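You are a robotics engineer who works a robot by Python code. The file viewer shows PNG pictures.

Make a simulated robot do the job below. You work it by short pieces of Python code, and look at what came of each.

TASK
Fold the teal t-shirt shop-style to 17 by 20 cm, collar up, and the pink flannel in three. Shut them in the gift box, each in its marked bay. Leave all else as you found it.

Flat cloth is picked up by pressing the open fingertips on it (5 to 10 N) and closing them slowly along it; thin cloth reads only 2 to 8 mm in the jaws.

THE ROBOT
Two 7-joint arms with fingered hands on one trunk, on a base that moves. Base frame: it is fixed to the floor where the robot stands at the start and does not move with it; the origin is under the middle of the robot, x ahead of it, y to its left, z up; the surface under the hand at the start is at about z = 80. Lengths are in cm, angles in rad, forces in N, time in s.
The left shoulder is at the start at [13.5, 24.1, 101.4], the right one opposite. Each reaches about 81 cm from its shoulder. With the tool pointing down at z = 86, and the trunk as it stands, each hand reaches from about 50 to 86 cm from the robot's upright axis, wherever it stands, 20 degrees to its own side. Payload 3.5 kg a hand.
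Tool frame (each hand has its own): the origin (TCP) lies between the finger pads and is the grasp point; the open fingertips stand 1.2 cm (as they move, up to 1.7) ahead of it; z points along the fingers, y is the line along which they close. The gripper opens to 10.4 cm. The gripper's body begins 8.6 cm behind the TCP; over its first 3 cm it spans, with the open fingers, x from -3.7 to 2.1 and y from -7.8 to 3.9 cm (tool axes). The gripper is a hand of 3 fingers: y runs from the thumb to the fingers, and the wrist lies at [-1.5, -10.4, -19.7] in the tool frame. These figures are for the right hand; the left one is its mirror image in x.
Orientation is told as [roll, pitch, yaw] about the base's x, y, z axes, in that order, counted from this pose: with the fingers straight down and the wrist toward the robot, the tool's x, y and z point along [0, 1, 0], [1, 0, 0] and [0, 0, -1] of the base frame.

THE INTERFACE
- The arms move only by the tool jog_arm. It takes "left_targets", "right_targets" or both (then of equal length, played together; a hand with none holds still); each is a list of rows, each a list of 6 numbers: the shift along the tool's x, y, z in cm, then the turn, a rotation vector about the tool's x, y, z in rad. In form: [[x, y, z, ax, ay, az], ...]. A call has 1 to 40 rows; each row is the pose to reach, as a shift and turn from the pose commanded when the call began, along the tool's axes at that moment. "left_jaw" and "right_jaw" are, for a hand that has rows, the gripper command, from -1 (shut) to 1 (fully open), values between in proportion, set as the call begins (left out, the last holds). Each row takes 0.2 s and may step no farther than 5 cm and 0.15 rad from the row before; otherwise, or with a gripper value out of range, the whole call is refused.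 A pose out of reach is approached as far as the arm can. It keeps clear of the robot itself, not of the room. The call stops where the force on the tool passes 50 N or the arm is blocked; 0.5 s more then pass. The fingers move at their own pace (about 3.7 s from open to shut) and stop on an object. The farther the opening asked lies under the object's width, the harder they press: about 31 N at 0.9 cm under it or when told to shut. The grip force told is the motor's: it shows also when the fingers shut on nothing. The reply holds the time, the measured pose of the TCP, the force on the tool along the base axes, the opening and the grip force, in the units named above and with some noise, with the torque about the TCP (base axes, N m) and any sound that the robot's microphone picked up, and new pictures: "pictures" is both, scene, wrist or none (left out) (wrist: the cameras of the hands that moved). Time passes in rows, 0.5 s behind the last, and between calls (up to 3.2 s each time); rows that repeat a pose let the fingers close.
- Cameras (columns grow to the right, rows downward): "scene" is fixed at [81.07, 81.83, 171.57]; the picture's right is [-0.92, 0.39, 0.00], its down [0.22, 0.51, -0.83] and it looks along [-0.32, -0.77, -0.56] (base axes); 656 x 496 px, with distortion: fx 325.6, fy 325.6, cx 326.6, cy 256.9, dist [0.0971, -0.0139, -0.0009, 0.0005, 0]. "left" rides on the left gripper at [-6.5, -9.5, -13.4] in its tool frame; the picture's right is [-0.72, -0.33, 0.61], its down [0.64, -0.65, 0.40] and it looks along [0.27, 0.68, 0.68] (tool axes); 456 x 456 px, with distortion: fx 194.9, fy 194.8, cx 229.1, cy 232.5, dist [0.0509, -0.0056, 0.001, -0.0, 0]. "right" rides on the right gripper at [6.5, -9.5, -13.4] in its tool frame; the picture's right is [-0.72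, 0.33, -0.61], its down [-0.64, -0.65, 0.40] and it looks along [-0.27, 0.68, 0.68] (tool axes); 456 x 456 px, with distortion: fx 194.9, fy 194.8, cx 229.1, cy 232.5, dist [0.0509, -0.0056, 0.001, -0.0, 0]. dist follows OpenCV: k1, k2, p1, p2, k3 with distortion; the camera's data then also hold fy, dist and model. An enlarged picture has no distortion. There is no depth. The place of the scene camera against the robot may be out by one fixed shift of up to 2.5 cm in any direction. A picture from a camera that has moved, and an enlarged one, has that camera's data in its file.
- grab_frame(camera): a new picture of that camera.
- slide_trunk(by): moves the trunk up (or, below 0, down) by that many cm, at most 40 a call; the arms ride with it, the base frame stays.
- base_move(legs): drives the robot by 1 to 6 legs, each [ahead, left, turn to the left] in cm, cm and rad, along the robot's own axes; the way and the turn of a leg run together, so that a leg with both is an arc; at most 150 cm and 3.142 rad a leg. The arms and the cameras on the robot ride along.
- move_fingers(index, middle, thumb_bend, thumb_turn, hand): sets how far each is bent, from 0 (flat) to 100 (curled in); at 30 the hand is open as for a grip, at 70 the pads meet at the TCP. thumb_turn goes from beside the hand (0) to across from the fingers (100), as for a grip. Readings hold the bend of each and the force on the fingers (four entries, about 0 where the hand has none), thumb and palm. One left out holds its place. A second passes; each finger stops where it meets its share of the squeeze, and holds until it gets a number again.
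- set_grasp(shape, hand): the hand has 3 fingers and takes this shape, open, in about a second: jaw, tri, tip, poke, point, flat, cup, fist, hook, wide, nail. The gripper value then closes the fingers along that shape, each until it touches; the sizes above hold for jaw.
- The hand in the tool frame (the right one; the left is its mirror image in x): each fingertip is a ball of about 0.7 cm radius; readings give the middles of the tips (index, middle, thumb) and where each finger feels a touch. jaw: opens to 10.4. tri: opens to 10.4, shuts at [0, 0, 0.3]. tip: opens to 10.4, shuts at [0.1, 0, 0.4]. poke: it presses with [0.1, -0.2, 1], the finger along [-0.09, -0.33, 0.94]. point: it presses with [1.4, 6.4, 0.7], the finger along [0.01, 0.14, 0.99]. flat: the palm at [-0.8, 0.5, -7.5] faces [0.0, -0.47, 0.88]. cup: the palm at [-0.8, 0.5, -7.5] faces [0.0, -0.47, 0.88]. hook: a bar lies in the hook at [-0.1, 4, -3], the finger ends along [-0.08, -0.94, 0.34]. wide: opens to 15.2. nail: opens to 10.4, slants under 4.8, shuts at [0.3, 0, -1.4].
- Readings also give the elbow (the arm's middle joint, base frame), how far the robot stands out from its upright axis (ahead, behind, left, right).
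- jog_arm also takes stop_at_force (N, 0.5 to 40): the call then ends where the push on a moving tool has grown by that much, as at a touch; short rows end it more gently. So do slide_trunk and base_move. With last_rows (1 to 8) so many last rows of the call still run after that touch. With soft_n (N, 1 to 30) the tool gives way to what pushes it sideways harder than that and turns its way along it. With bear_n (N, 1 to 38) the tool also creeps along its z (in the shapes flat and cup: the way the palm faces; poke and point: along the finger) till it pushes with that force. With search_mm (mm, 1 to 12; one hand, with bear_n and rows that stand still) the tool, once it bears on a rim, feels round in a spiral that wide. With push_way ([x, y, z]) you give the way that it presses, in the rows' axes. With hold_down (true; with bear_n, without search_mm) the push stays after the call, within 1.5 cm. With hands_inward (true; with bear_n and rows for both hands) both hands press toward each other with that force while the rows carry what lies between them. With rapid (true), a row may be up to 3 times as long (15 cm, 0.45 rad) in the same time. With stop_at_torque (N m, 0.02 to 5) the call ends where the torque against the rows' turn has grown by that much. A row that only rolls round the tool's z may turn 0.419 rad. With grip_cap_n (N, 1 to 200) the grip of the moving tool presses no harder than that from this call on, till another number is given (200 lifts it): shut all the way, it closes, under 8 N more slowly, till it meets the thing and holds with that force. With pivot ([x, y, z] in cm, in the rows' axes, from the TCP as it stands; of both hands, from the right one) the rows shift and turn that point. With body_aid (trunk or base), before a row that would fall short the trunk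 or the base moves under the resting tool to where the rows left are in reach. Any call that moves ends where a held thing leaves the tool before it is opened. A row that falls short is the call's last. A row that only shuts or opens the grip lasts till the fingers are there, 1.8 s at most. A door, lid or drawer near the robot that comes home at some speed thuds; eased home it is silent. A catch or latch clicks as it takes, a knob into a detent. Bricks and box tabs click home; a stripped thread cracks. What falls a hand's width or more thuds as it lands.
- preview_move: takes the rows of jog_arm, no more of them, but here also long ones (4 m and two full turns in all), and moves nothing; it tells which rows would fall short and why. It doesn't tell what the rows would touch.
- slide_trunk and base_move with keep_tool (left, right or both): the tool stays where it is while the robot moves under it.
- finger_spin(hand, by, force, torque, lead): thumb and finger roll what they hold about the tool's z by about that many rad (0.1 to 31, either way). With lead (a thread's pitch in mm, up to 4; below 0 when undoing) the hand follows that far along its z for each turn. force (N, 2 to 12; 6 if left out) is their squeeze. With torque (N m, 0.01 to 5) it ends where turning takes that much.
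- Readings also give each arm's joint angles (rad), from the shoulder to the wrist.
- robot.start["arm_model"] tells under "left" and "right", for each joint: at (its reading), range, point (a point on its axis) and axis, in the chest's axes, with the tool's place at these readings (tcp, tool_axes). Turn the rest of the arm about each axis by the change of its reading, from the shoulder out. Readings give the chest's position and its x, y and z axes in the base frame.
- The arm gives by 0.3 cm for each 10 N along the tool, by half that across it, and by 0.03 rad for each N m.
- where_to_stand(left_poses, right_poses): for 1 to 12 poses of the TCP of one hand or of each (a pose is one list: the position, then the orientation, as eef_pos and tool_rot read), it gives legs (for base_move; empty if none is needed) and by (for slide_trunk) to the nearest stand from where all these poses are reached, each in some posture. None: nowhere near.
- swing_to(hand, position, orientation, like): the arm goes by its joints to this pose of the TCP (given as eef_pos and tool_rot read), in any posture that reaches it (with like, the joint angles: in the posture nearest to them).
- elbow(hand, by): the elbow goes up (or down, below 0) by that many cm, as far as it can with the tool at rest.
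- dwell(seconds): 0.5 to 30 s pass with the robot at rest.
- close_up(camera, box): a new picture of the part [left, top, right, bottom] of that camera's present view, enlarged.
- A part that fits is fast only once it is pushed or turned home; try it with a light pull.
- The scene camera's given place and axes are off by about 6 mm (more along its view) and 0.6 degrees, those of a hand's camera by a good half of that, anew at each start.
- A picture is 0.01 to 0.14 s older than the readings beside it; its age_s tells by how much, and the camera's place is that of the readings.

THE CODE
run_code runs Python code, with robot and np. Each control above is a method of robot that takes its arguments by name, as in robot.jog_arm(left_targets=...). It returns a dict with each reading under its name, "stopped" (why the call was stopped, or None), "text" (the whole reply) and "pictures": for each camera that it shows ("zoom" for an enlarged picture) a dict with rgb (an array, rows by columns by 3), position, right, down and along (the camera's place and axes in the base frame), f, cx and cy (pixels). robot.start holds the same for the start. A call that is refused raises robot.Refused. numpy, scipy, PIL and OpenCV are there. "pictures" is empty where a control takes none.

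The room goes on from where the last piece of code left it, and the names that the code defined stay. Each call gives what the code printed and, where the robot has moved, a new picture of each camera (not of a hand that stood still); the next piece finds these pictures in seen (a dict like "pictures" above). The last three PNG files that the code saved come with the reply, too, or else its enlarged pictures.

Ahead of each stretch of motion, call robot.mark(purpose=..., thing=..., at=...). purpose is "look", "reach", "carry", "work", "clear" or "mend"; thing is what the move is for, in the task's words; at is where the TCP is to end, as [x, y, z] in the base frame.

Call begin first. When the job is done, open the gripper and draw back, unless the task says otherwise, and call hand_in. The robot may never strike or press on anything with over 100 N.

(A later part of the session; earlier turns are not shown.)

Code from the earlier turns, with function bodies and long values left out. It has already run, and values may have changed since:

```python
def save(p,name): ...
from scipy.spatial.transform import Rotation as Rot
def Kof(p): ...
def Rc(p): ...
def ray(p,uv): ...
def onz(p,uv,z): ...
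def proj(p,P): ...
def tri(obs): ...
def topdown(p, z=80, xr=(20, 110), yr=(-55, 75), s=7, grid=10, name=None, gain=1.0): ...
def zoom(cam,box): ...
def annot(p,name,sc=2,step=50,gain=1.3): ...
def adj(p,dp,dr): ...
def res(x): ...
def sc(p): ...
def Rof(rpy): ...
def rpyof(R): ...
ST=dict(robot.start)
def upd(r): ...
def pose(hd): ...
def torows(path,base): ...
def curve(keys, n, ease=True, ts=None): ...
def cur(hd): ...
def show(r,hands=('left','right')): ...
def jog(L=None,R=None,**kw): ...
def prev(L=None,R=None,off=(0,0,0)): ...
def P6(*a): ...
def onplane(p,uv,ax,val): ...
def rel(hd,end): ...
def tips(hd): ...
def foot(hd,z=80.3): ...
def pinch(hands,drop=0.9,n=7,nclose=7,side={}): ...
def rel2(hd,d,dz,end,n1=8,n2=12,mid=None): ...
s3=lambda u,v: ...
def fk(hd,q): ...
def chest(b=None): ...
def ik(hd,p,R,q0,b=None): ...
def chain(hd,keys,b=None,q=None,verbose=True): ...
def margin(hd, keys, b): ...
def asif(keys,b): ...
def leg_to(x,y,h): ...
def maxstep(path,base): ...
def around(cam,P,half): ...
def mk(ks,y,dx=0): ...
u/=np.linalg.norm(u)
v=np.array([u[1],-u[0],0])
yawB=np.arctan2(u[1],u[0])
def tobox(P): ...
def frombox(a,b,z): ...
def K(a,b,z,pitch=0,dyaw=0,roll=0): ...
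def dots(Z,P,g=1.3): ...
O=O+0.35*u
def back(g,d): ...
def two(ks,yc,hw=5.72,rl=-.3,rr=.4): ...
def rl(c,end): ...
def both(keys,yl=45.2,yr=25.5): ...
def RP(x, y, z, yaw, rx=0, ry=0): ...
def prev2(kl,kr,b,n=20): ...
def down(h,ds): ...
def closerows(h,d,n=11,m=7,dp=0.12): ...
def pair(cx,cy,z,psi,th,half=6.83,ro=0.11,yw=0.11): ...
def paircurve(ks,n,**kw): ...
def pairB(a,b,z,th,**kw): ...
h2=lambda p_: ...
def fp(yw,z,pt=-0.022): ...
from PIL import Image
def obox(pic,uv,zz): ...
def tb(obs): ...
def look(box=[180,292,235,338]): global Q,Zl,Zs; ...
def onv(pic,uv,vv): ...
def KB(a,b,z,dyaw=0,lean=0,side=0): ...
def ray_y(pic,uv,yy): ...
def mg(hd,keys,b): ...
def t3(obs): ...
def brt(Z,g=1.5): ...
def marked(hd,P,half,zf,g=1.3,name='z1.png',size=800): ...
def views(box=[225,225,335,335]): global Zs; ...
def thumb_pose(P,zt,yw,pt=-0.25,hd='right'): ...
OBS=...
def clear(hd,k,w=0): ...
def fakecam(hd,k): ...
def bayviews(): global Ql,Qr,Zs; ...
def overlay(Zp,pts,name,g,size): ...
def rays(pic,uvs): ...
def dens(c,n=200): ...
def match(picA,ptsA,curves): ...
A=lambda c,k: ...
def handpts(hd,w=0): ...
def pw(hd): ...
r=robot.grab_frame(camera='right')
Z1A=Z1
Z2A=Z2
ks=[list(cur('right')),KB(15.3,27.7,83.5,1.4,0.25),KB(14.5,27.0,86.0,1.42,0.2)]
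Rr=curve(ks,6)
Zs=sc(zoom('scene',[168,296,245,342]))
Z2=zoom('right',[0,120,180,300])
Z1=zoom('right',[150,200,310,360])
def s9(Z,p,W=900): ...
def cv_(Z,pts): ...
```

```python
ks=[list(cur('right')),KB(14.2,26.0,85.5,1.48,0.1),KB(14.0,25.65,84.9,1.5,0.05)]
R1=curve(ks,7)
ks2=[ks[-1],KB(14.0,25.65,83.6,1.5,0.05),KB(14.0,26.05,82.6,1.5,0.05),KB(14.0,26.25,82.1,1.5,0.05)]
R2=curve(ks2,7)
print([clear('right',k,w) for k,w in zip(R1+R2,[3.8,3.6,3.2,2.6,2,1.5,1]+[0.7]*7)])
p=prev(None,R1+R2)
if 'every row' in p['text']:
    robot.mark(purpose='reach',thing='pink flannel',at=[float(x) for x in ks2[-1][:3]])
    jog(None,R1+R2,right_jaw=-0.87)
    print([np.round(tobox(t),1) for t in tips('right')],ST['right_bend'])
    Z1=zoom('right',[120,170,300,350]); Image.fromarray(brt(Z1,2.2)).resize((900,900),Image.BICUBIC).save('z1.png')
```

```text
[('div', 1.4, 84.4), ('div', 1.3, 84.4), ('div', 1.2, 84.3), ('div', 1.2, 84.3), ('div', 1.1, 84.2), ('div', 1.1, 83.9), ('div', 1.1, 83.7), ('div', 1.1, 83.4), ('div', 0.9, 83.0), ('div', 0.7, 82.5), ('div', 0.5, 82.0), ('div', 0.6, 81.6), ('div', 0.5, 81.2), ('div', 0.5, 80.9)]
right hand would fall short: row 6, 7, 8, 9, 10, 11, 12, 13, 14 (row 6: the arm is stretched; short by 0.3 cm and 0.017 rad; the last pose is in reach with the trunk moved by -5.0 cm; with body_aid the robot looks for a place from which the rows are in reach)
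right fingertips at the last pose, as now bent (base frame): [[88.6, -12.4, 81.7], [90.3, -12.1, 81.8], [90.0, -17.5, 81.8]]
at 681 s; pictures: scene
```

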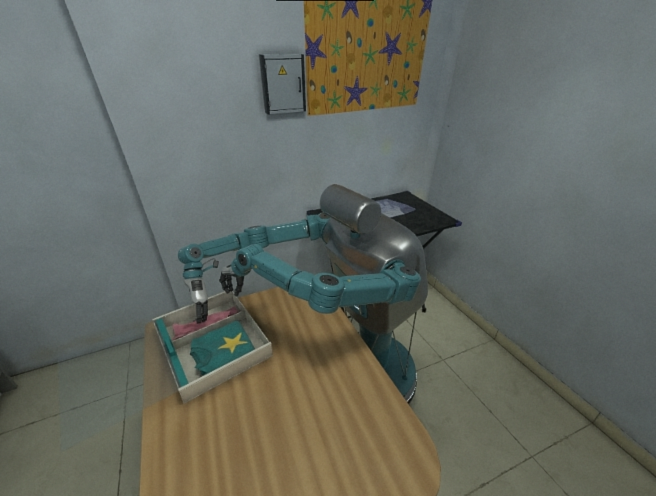

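```python
ks=[list(cur('right')),KB(14.0,26.0,85.5,1.43,0.16),KB(13.7,25.7,84.9,1.44,0.14)]
R1=curve(ks,7)
ks2=[ks[-1],KB(13.7,25.7,83.6,1.44,0.14),KB(13.7,26.1,82.6,1.44,0.14),KB(13.7,26.3,82.1,1.44,0.14)]
R2=curve(ks2,7)
print([clear('right',k,w) for k,w in zip(R1+R2,[3.8,3.6,3.2,2.6,2,1.5,1]+[0.7]*7)])
p=prev(None,R1+R2)
if 'every row' in p['text']:
    robot.mark(purpose='reach',thing='pink flannel',at=[float(x) for x in ks2[-1][:3]])
    jog(None,R1+R2,right_jaw=-0.87)
    print([np.round(tobox(t),1) for t in tips('right')],ST['right_bend'])
    Z1=zoom('right',[120,170,300,350]); Image.fromarray(brt(Z1,2.2)).resize((900,900),Image.BICUBIC).save('z1.png')
```

```text
[('div', 1.3, 84.3), ('div', 1.2, 84.3), ('div', 1.1, 84.3), ('div', 1.1, 84.2), ('div', 1.1, 84.1), ('div', 1.1, 83.8), ('div', 1.1, 83.6), ('div', 1.1, 83.3), ('div', 0.9, 82.9), ('div', 0.7, 82.4), ('div', 0.6, 81.9), ('div', 0.6, 81.5), ('div', 0.6, 81.1), ('div', 0.5, 80.8)]
every row is in reach
right fingertips at the last pose, as now bent (base frame): [[88.6, -12.4, 81.7], [90.2, -12.3, 81.9], [89.6, -17.7, 81.8]]
t 684.3 stopped None
  right [ 89.31 -14.96  82.08] [-0.143 -0.017  1.654] F [0.  1.2 0.3] w 0.63 g 0.0 ff [0.0, 0.0, 0.0, 0.0, 0.1, 0.0]
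[array([13.3, 25.1, 81.6]), array([15. , 25.4, 82. ]), array([13.6, 27.4, 81.7])] [67.0, 68.0, 68.0, 100.0]
at 684 s; pictures: scene, right, z1.png
```

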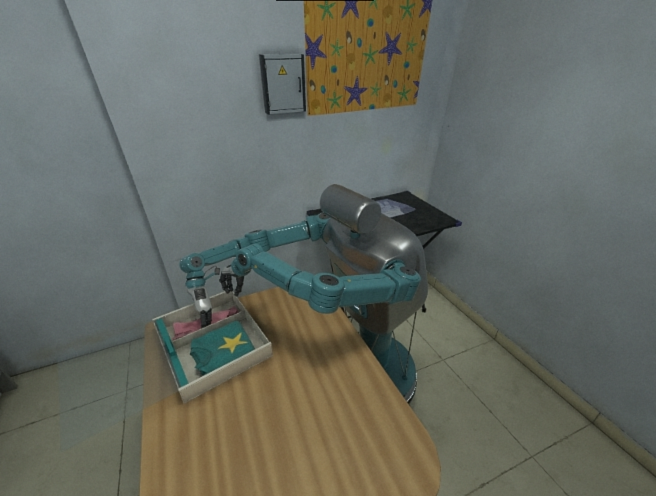

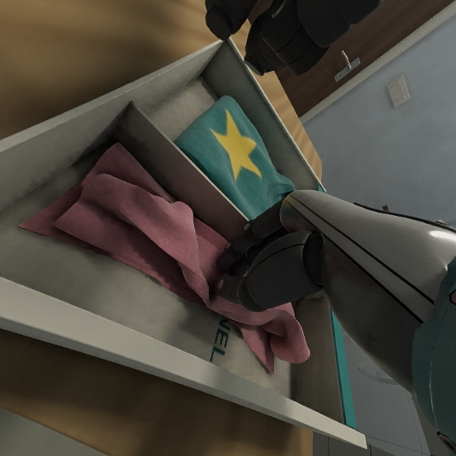

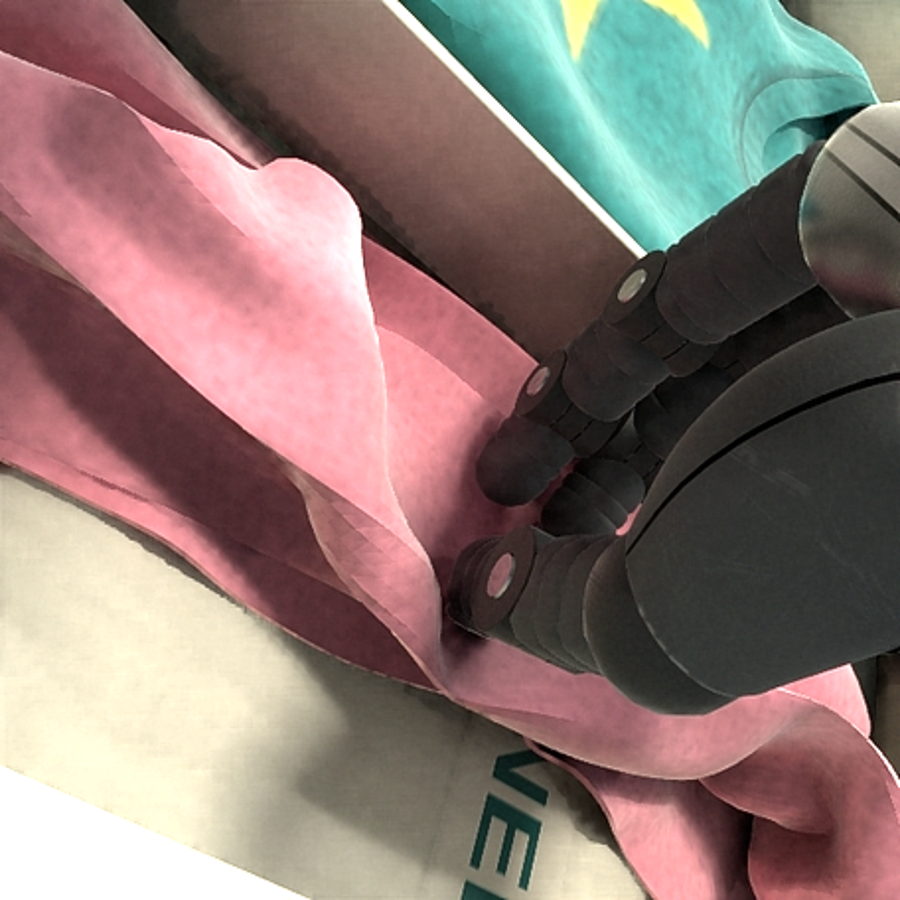

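```python
robot.mark(purpose='work',thing='pink flannel',at=[float(x) for x in frombox(13.7,26.3,81.8)])
r=upd(robot.jog_arm(right_targets=down('right',[0.15,0.25,0.25,0.25]),bear_n=4,push_way=pw('right')));show(r,['right']);print([np.round(tobox(t),1) for t in tips('right')],r['right_touch'])
r=upd(robot.move_fingers(thumb_bend=50,hand='right'));show(r,['right']);print([np.round(tobox(t),1) for t in tips('right')],r['right_touch'],r['right_bend'])
Z1=zoom('right',[120,170,300,350]); Image.fromarray(brt(Z1,2.2)).resize((900,900),Image.BICUBIC).save('z1.png')
Zs=sc(zoom('scene',[168,296,245,342])); Image.fromarray(brt(Zs,1.6)).resize((1230,735),Image.BICUBIC).save('z0.png')
```

```text
t 685.5 stopped None
  right [ 89.36 -14.92  81.93] [-0.143 -0.017  1.653] F [-0.2  0.9  4.4] w 0.66 g 0.2 ff [0.0, 0.0, 0.0, 0.1, 0.0, 0.1]
Traceback (most recent call last):
  File "code304", line 2, in <module>
    r=upd(robot.jog_arm(right_targets=down('right',[0.15,0.25,0.25,0.25]),bear_n=4,push_way=pw('right')));show(r,['right']);print([np.round(tobox(t),1) for t in tips('right')],r['right_touch'])
                                                                                                                                                                                ~^^^^^^^^^^^^^^^
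KeyError: 'right_touch'
at 686 s; pictures: scene
```

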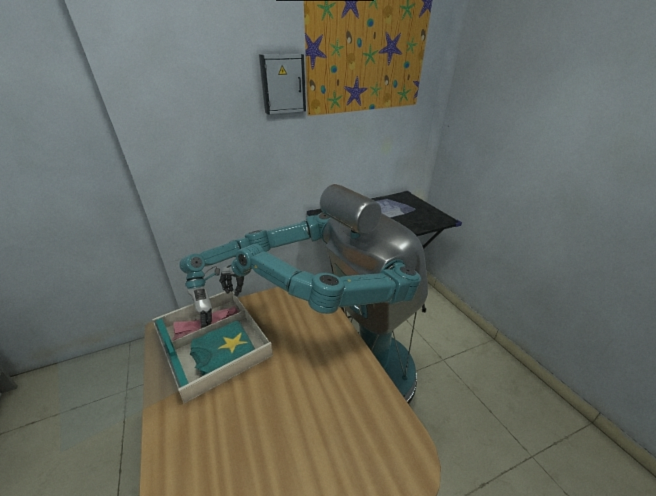

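```python
print(r['right_ft_torque'],[np.round(tobox(t),1) for t in tips('right')])
r=upd(robot.move_fingers(thumb_bend=50,hand='right'));show(r,['right']);print([np.round(tobox(t),1) for t in tips('right')],r.get('right_touch'),r['right_bend'],r['right_ft_torque'])
Z1=zoom('right',[120,170,300,350]); Image.fromarray(brt(Z1,2.2)).resize((900,900),Image.BICUBIC).save('z1.png')
Zs=sc(zoom('scene',[168,296,245,342])); Image.fromarray(brt(Zs,1.6)).resize((1230,735),Image.BICUBIC).save('z0.png')
```

```text
[-0.14, -0.01, -0.03] [array([13.4, 25.2, 81.6]), array([15.1, 25.3, 81.8]), array([13.7, 27.4, 81.5])]
t 686.4 stopped None
  right [ 89.28 -14.95  81.89] [-0.143 -0.017  1.654] F [-0.5  1.7  3.4] w 2.34 g 0.1 ff [0.1, 0.1, 0.0, 0.0, 0.0, 0.1]
[array([13.3, 25.4, 81.4]), array([15. , 25.4, 81.8]), array([13.7, 29.1, 81.6])] None [69.0, 68.0, 58.0, 100.0] [-0.12, -0.02, -0.02]
at 686 s; pictures: scene, right, z1.png, z0.png
```

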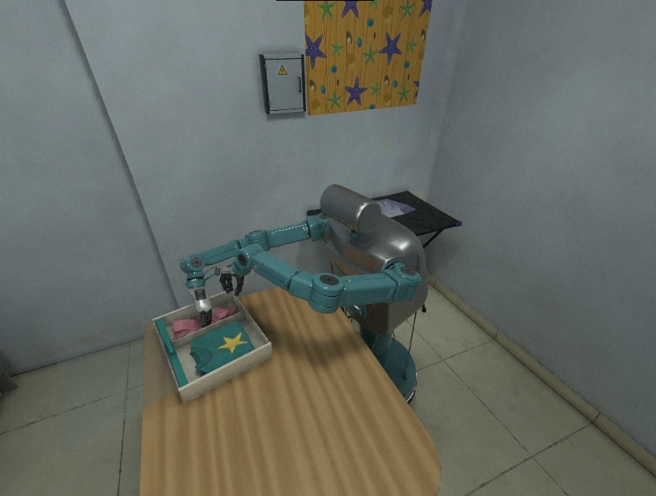

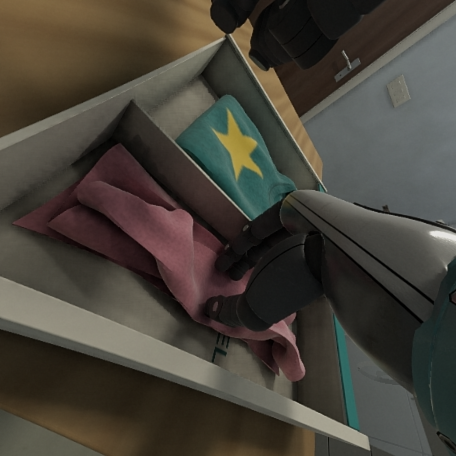

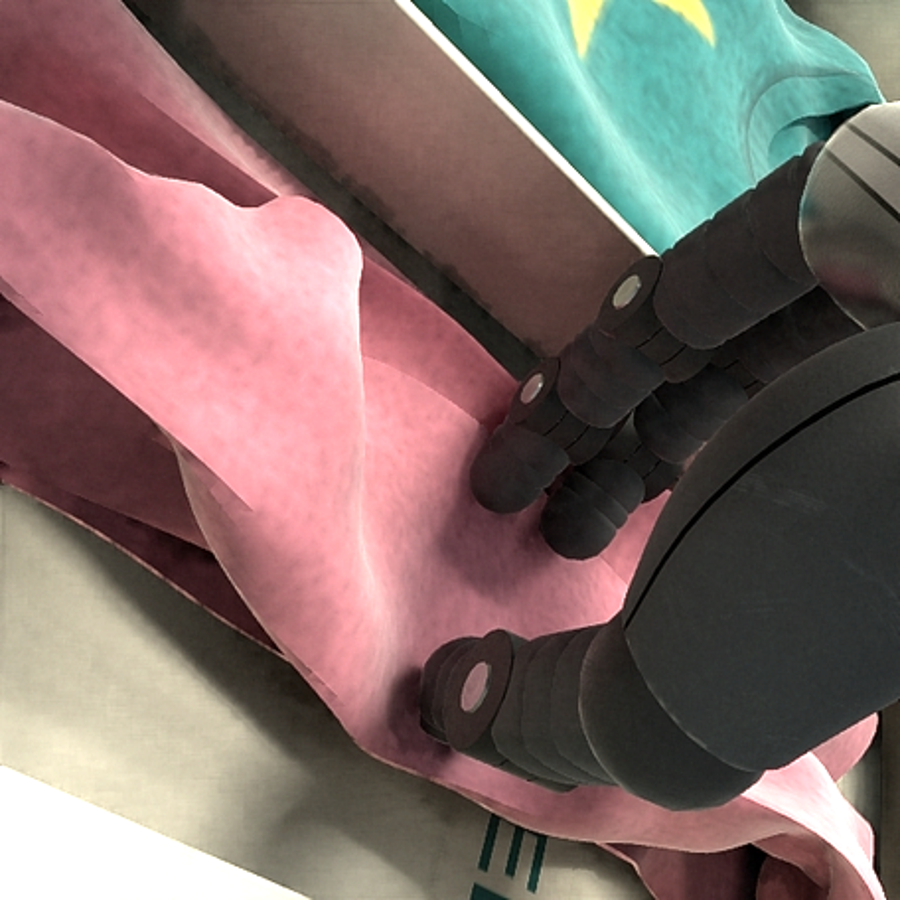

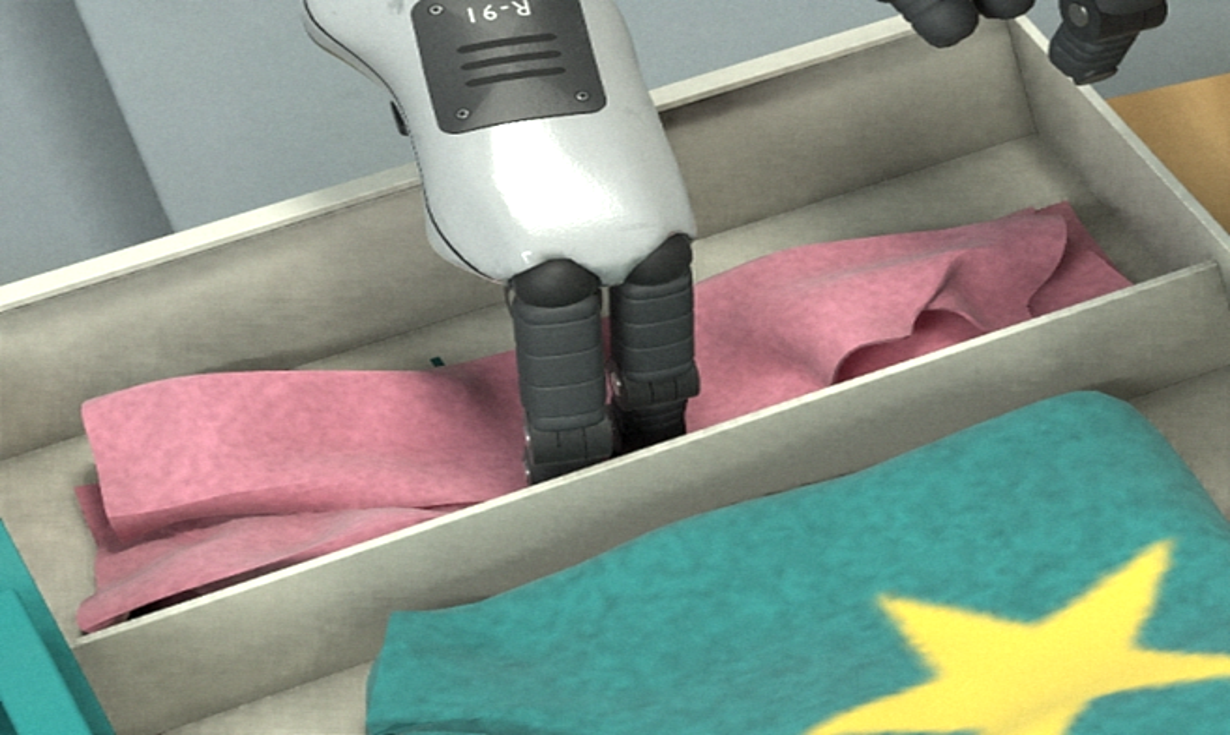

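```python
Z2=zoom('right',[0,130,220,350]); Image.fromarray(brt(Z2,2.6)).resize((900,900),Image.BICUBIC).save('z2.png')
Z3=zoom('right',[200,280,320,400]); Image.fromarray(brt(Z3,2.4)).resize((900,900),Image.BICUBIC).save('z3.png')
ZL=zoom('left',[200,230,330,360]); Image.fromarray(brt(ZL,1.8)).resize((900,900),Image.BICUBIC).save('z4.png')
```

```text
at 686 s; pictures: z2.png, z3.png, z4.png
```

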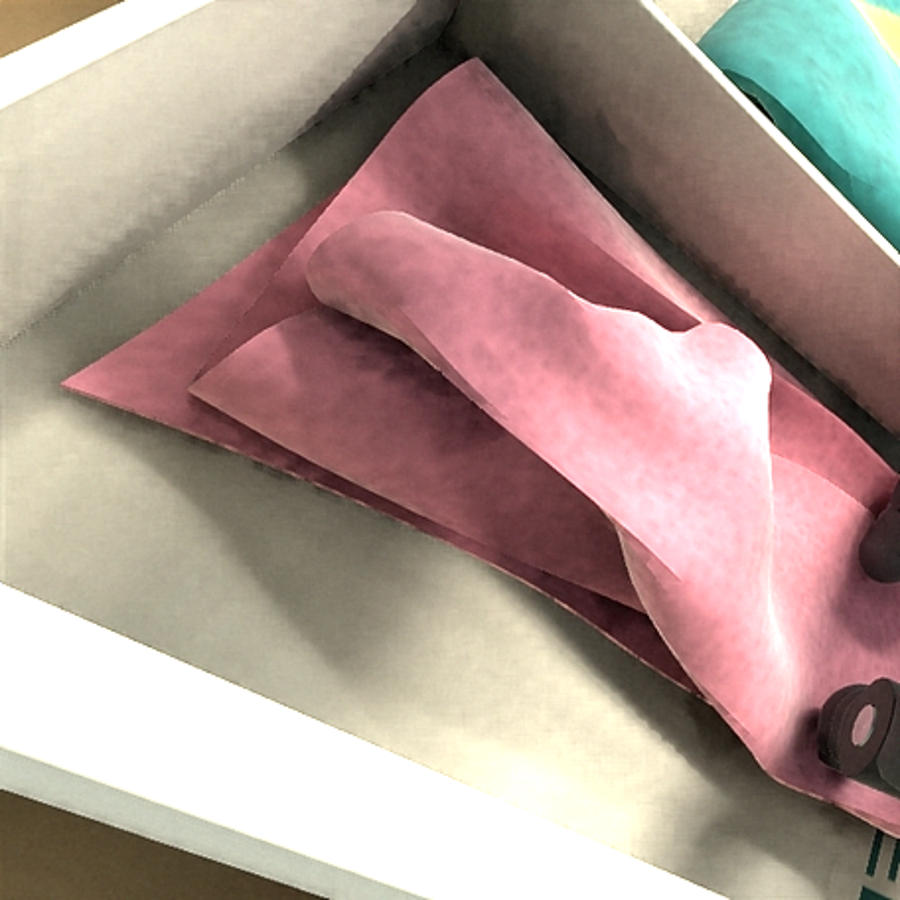

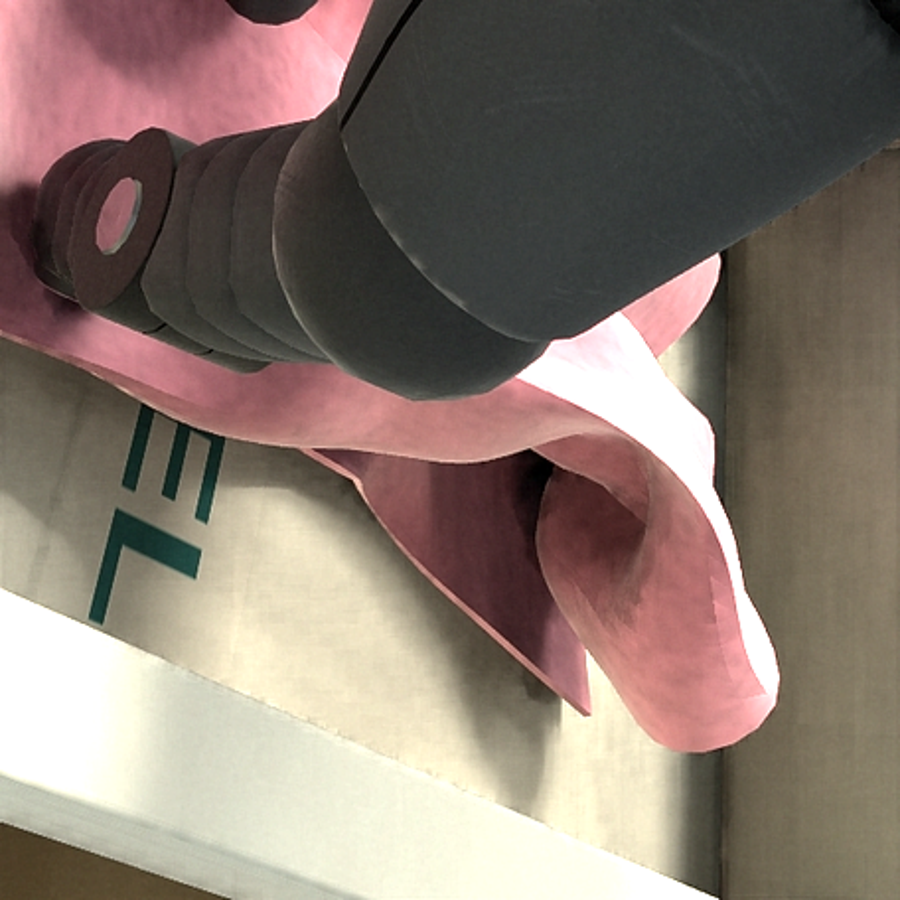

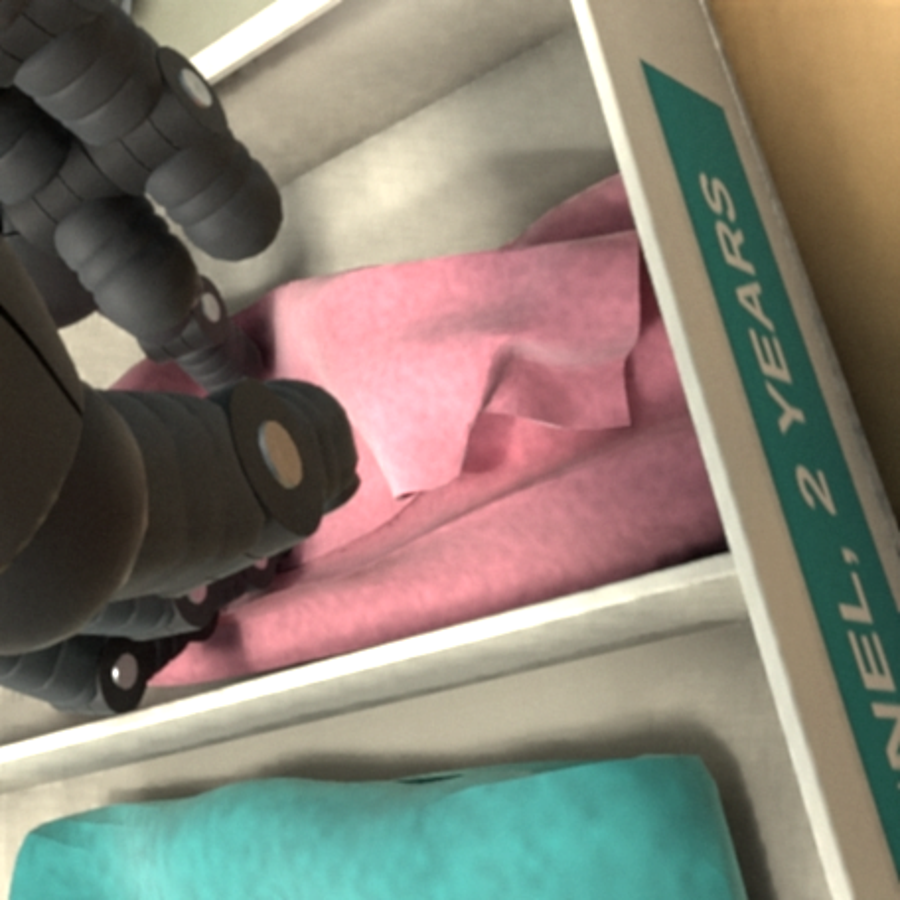

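```python
ZLA=ZL; Z2B=Z2; Z3B=Z3
r=upd(robot.move_fingers(thumb_bend=39,hand='right'));show(r,['right']);print([np.round(tobox(t),1) for t in tips('right')],r.get('right_touch'),r['right_bend'],r['right_ft_torque'])
Z1=zoom('right',[0,120,330,450]); Image.fromarray(brt(Z1,2.3)).resize((1000,1000),Image.BICUBIC).save('z1.png')
Zs=sc(zoom('scene',[168,296,245,342])); Image.fromarray(brt(Zs,1.6)).resize((1230,735),Image.BICUBIC).save('z0.png')
ZL=zoom('left',[200,230,330,360]); Image.fromarray(brt(ZL,1.8)).resize((900,900),Image.BICUBIC).save('z4.png')
```

```text
t 687.3 stopped None
  right [ 89.28 -14.98  81.89] [-0.143 -0.019  1.653] F [-0.1  0.3  3.8] w 4.2 g 0.0 ff [0.0, 0.0, 0.0, 0.0, 0.0, 0.0]
[array([13.3, 25.3, 81.4]), array([15. , 25.4, 81.8]), array([13.7, 31.1, 81.6])] None [69.0, 68.0, 41.0, 100.0] [-0.07, 0.0, -0.01]
at 687 s; pictures: scene, right, z1.png, z0.png, z4.png
```

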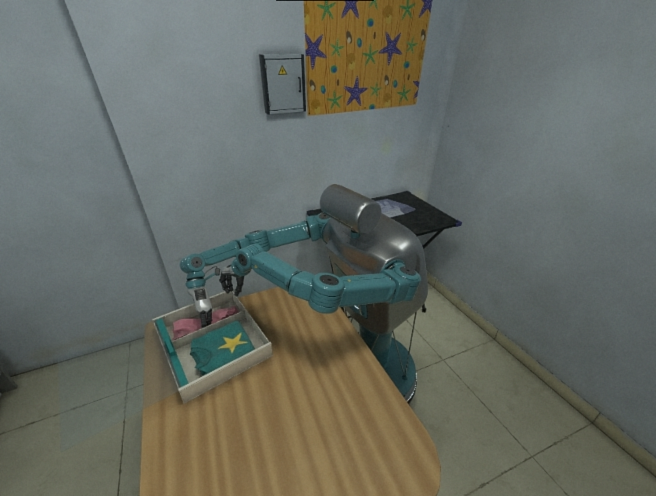

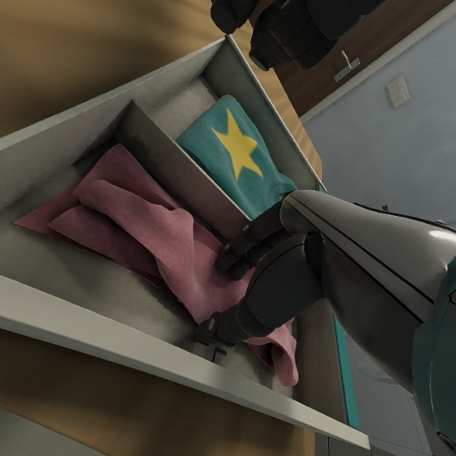

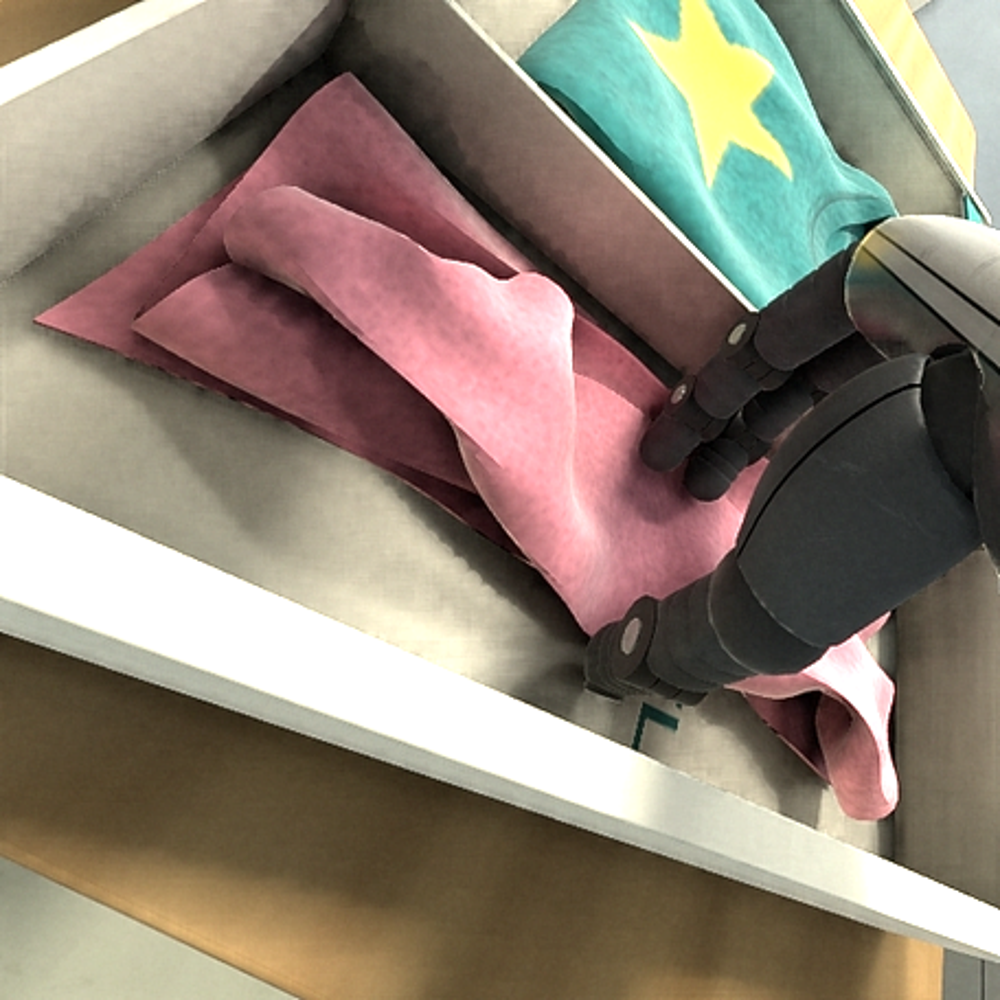

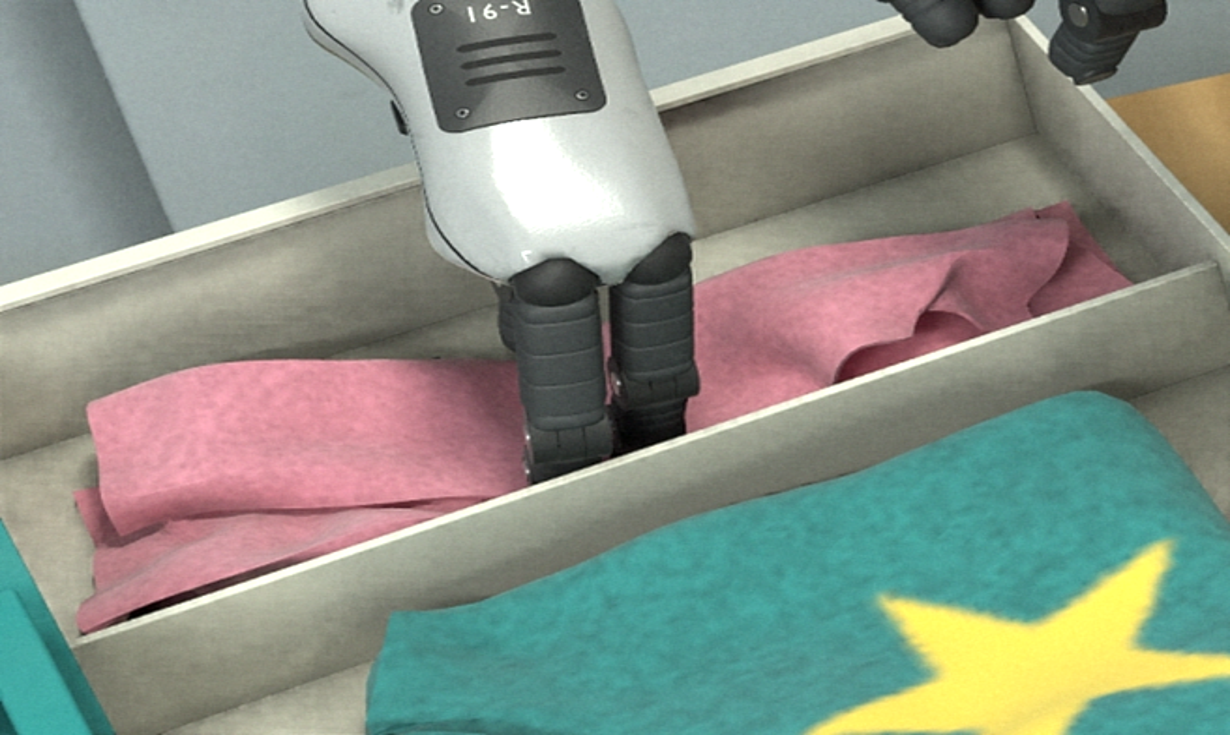

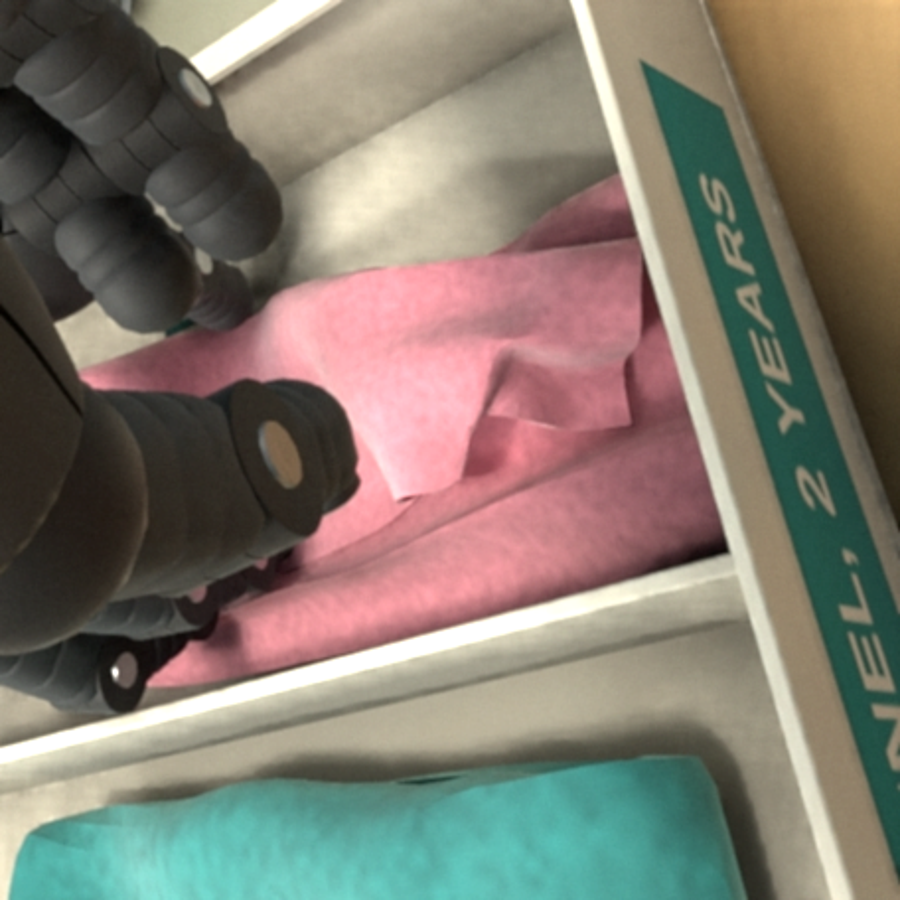

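```python
def ss(p): return (p[0]*656/1230,p[1]*502/735)
def sr(p): return (p[0]*.456,p[1]*.456)
def sl(p): return s9(ZL,p)
print('corner',tb([(Zs,ss((1030,312))),(ZL,sl((630,425)))]))
print('peak',tb([(Zs,ss((950,258))),(ZL,sl((505,350)))]))
print('ear',tb([(Zs,ss((838,362))),(ZL,sl((398,497)))]), tb([(Zs,ss((838,362))),(ZL,sl((398,497))),(Z1,sr((568,305)))]))
print('ear2',tb([(Zs,ss((912,335))),(ZL,sl((462,478)))]))
print('nose',tb([(Zs,ss((1066,222))),(Z1,sr((226,240)))]))
print('shoulder',tb([(Zs,ss((1055,268))),(Z1,sr((290,186))),(ZL,sl((632,352)))]))
print('oldfold',tb([(Zs,ss((1035,211))),(Z1,sr((132,326)))]))
print('botcorner',tb([(Zs,ss((1068,203))),(Z1,sr((33,321)))]))
print('nose line',match(ZL,[sl(p) for p in [(280,292),(370,268),(500,253),(630,238)]],[(Z1,[sr(p) for p in [(226,250),(290,285),(370,350),(450,420),(480,490),(530,565),(590,635)]])]))
print('far nose',tb([(Zs,ss((88,405))),(Z1,sr((880,818)))]))
print('far corner',[obox(Zs,ss((117,535)),z) for z in (81.3,82,83)])
print('far bottom',obox(Zs,ss((76,491)),80.7),'far left fold',[obox(Zs,ss((80,610)),z) for z in (81,82)])
print('free edge far',[[obox(Zs,ss(p),z) for z in (81.5,82.5)] for p in [(200,516),(350,505),(480,498)]])
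```

```text
corner (array([ 3.9, 24.7, 81.7]), array([0.3, 0.3]))
peak (array([ 5. , 26.2, 83.4]), array([0.25, 0.25]))
ear (array([ 8.6, 24.4, 82.6]), array([0.15, 0.15])) (array([ 8.6, 24.5, 82.5]), array([0.17, 0.19, 0.1 ]))
ear2 (array([ 6.8, 24.3, 82.9]), array([0.15, 0.15]))
nose (array([ 2.2, 28.2, 81.8]), array([0.33, 0.33]))
shoulder (array([ 2.8, 26.1, 81.8]), array([0.22, 0.45, 0.52]))
oldfold (array([ 2.3, 30. , 81. ]), array([0.2, 0.2]))
botcorner (array([ 1.3, 30.6, 80.4]), array([0.17, 0.17]))
nose line [[12.4, 30.5, 80.9, 0.01], [8.9, 29.6, 81.8, 0.01], [5.3, 28.5, 82.0, 0.0], [2.9, 28.0, 81.2, 0.0]]
far nose (array([23.3, 32.1, 83.1]), array([0.01, 0.01]))
far corner [array([24. , 28.5, 81.3]), array([24. , 27.7, 82. ]), array([24. , 26.6, 83. ])]
far bottom [24.3 31.5 80.7] far left fold [array([25.3, 26.4, 81. ]), array([25.4, 25.3, 82. ])]
free edge far [[array([22.3, 28. , 81.5]), array([22.3, 26.8, 82.5])], [array([19.4, 26.5, 81.5]), array([19.5, 25.4, 82.5])], [array([16.9, 25.1, 81.5]), array([17. , 24. , 82.5])]]
at 687 s; pictures: none, as the robot has not moved
```

```python
def TP(hd,a,b,z,dyaw,pit,lean=0,side=0,idx=2,tip=None):
    # pose that puts fingertip idx at box point (a,b,z); pit<0 raises the fingers about the tool's own x
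    M=Rot.from_euler('z',yawB).as_matrix()@Rot.from_euler('y',-lean).as_matrix()@Rot.from_euler('x',side).as_matrix()@Rot.from_euler('z',dyaw).as_matrix()@Rot.from_euler('y',pit).as_matrix()
    e=list(Rot.from_matrix(M).as_euler('xyz')); t=np.array(ST[hd+'_fingertips'][idx] if tip is None else tip)
    return list(frombox(a,b,z)-Rof(e)@t)+e
def tipsat(hd,k): return np.round([tobox(np.array(k[:3])+Rof(k[3:])@np.array(t)) for t in ST[hd+'_fingertips']],1).tolist()
B0=(16.16,-12.64,0.168)
for dy in (-0.7,-0.9,-1.1):
  for pit in (-0.25,-0.45,0.25):
    o=[]
    for (a_,b_) in ((4.9,25.9),(2.3,24.0),(2.0,23.7)):
        k=TP('left',a_,b_,81.6,dy,pit); o.append((clear('left',k,1.9)[:2],mg('left',[k],B0)))
    print(dy,pit,o,tipsat('left',k))
```

```text
-0.7 -0.25 [(('front', 1.4), (0.0, 49.3, 0.4)), (('front', -0.2), (0.0, 46.1, 0.49)), (('front', -0.2), (0.0, 45.7, 0.5))] [[4.1, 26.2, 82.5], [5.2, 24.9, 82.4], [2.0, 23.7, 81.6]]
-0.7 -0.45 [(('front', 0.4), (0.0, 46.4, 0.48)), (('front', -0.2), (0.0, 43.2, 0.55)), (('front', -0.2), (0.0, 42.8, 0.56))] [[4.0, 26.0, 83.1], [5.0, 24.7, 83.0], [2.0, 23.7, 81.6]]
-0.7 0.25 [(('rail', 1.7), (1.4, 57.2, 0.05)), (('front', 0.5), (0.0, 56.0, 0.12)), (('front', 0.2), (0.0, 55.6, 0.14))] [[4.2, 26.2, 80.8], [5.2, 24.9, 80.8], [2.0, 23.7, 81.6]]
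-0.9 -0.25 [(('div', 1.4), (0.0, 50.0, 0.43)), (('front', -0.2), (0.0, 46.8, 0.53)), (('front', -0.2), (0.0, 46.4, 0.54))] [[3.6, 26.6, 82.5], [4.9, 25.5, 82.4], [2.0, 23.7, 81.6]]
-0.9 -0.45 [(('front', 0.7), (0.0, 47.3, 0.52)), (('front', -0.2), (0.0, 44.1, 0.6)), (('front', -0.2), (0.0, 43.6, 0.61))] [[3.4, 26.4, 83.1], [4.8, 25.3, 83.0], [2.0, 23.7, 81.6]]
-0.9 0.25 [(('rail', 0.9), (1.6, 57.3, 0.05)), (('front', 0.6), (0.0, 56.4, 0.11)), (('front', 0.3), (0.0, 56.0, 0.14))] [[3.6, 26.6, 80.8], [4.9, 25.5, 80.8], [2.0, 23.7, 81.6]]
-1.1 -0.25 [(('div', 1.3), (0.0, 51.4, 0.43)), (('div', -0.2), (0.0, 48.2, 0.54)), (('front', -0.2), (0.0, 47.7, 0.55))] [[3.0, 26.8, 82.5], [4.5, 26.0, 82.4], [2.0, 23.7, 81.6]]
-1.1 -0.45 [(('div', 0.5), (0.0, 48.9, 0.55)), (('front', -0.2), (0.0, 45.7, 0.64)), (('front', -0.2), (0.0, 45.3, 0.65))] [[2.9, 26.6, 83.1], [4.4, 25.8, 83.0], [2.0, 23.7, 81.6]]
-1.1 0.25 [(('rail', 0.3), (1.8, 57.4, 0.05)), (('front', 0.7), (0.0, 56.9, 0.09)), (('front', 0.4), (0.0, 56.5, 0.12))] [[3.0, 26.9, 80.8], [4.5, 26.0, 80.8], [2.0, 23.7, 81.6]]
at 687 s; pictures: none, as the robot has not moved
```

```python
def handpts2(hd,wf,wt):
    A=handpts(hd,wf);Bq=handpts(hd,wt); n=2*5*5*5
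    return np.vstack([A[:n],Bq[n:]])
def clear2(hd,k,wf,wt):
    p_,Rm=(np.array(k[:3]),Rof(k[3:])) if len(k)==6 else k
    W=handpts2(hd,wf,wt)@Rm.T+p_; B=np.c_[(W-O)@u,(W-O)@v,W[:,2]]
    out={}
    for nm,(lo,hi) in OBS.items():
        d=np.maximum(np.array(lo)-B,B-np.array(hi)); dd=np.linalg.norm(np.maximum(d,0),axis=1)+np.minimum(d.max(1),0)
        out[nm]=round(float(dd.min()),1)
    return sorted(out.items(),key=lambda x:x[1])[:2]
print(ST['right_fingertips'],clear2('right',cur('right'),0.5,8.4))
kR=TP('right',15.4,25.7,81.4,1.42,0,0.25,0,idx=0)
print(tobox(kR[:3]),tipsat('right',kR),clear2('right',kR,0.5,8.4))
Rr=curve([list(cur('right')),kR],8)
p=prev(None,Rr)
if 'every row' in p['text']:
    robot.mark(purpose='work',thing='pink flannel',at=[float(x) for x in kR[:3]])
    jog(None,Rr+[Rr[-1]],bear_n=6,hold_down=True,push_way=pw('right'))
    print([np.round(tobox(t),1) for t in tips('right')])
    Z1=zoom('right',[0,120,330,450]); Image.fromarray(brt(Z1,2.3)).resize((1000,1000),Image.BICUBIC).save('z1.png')
    Zs=sc(zoom('scene',[168,296,245,342])); Image.fromarray(brt(Zs,1.6)).resize((1230,735),Image.BICUBIC).save('z0.png')
    ZL=zoom('left',[200,230,330,360]); Image.fromarray(brt(ZL,1.8)).resize((900,900),Image.BICUBIC).save('z4.png')
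```

```text
[[0.63, 0.87, 0.4], [-1.13, 1.06, 0.31], [-0.61, -4.73, 0.3]] [('div', 0.5), ('rail', 1.0)]
[15.778 26.655 81.909] [[15.4, 25.7, 81.4], [17.1, 25.8, 81.9], [15.7, 31.4, 81.6]] [('rail', 0.6), ('right', 0.8)]
every row is in reach
right fingertips at the last pose, as now bent (base frame): [[90.9, -14.0, 81.2], [92.5, -13.8, 81.7], [92.4, -19.5, 81.4]]
t 689.3 stopped None
  right [ 91.33 -14.81  81.91] [-0.246 -0.042  1.637] F [-2.1  0.2  4.9] w 4.2 g 0.1 ff [0.0, 0.0, 0.0, 0.0, 0.1, 0.1]
[array([15.4, 25.6, 81.4]), array([17.1, 25.7, 81.9]), array([15.7, 31.3, 81.6])]
at 689 s; pictures: scene, right, z1.png, z0.png, z4.png
```

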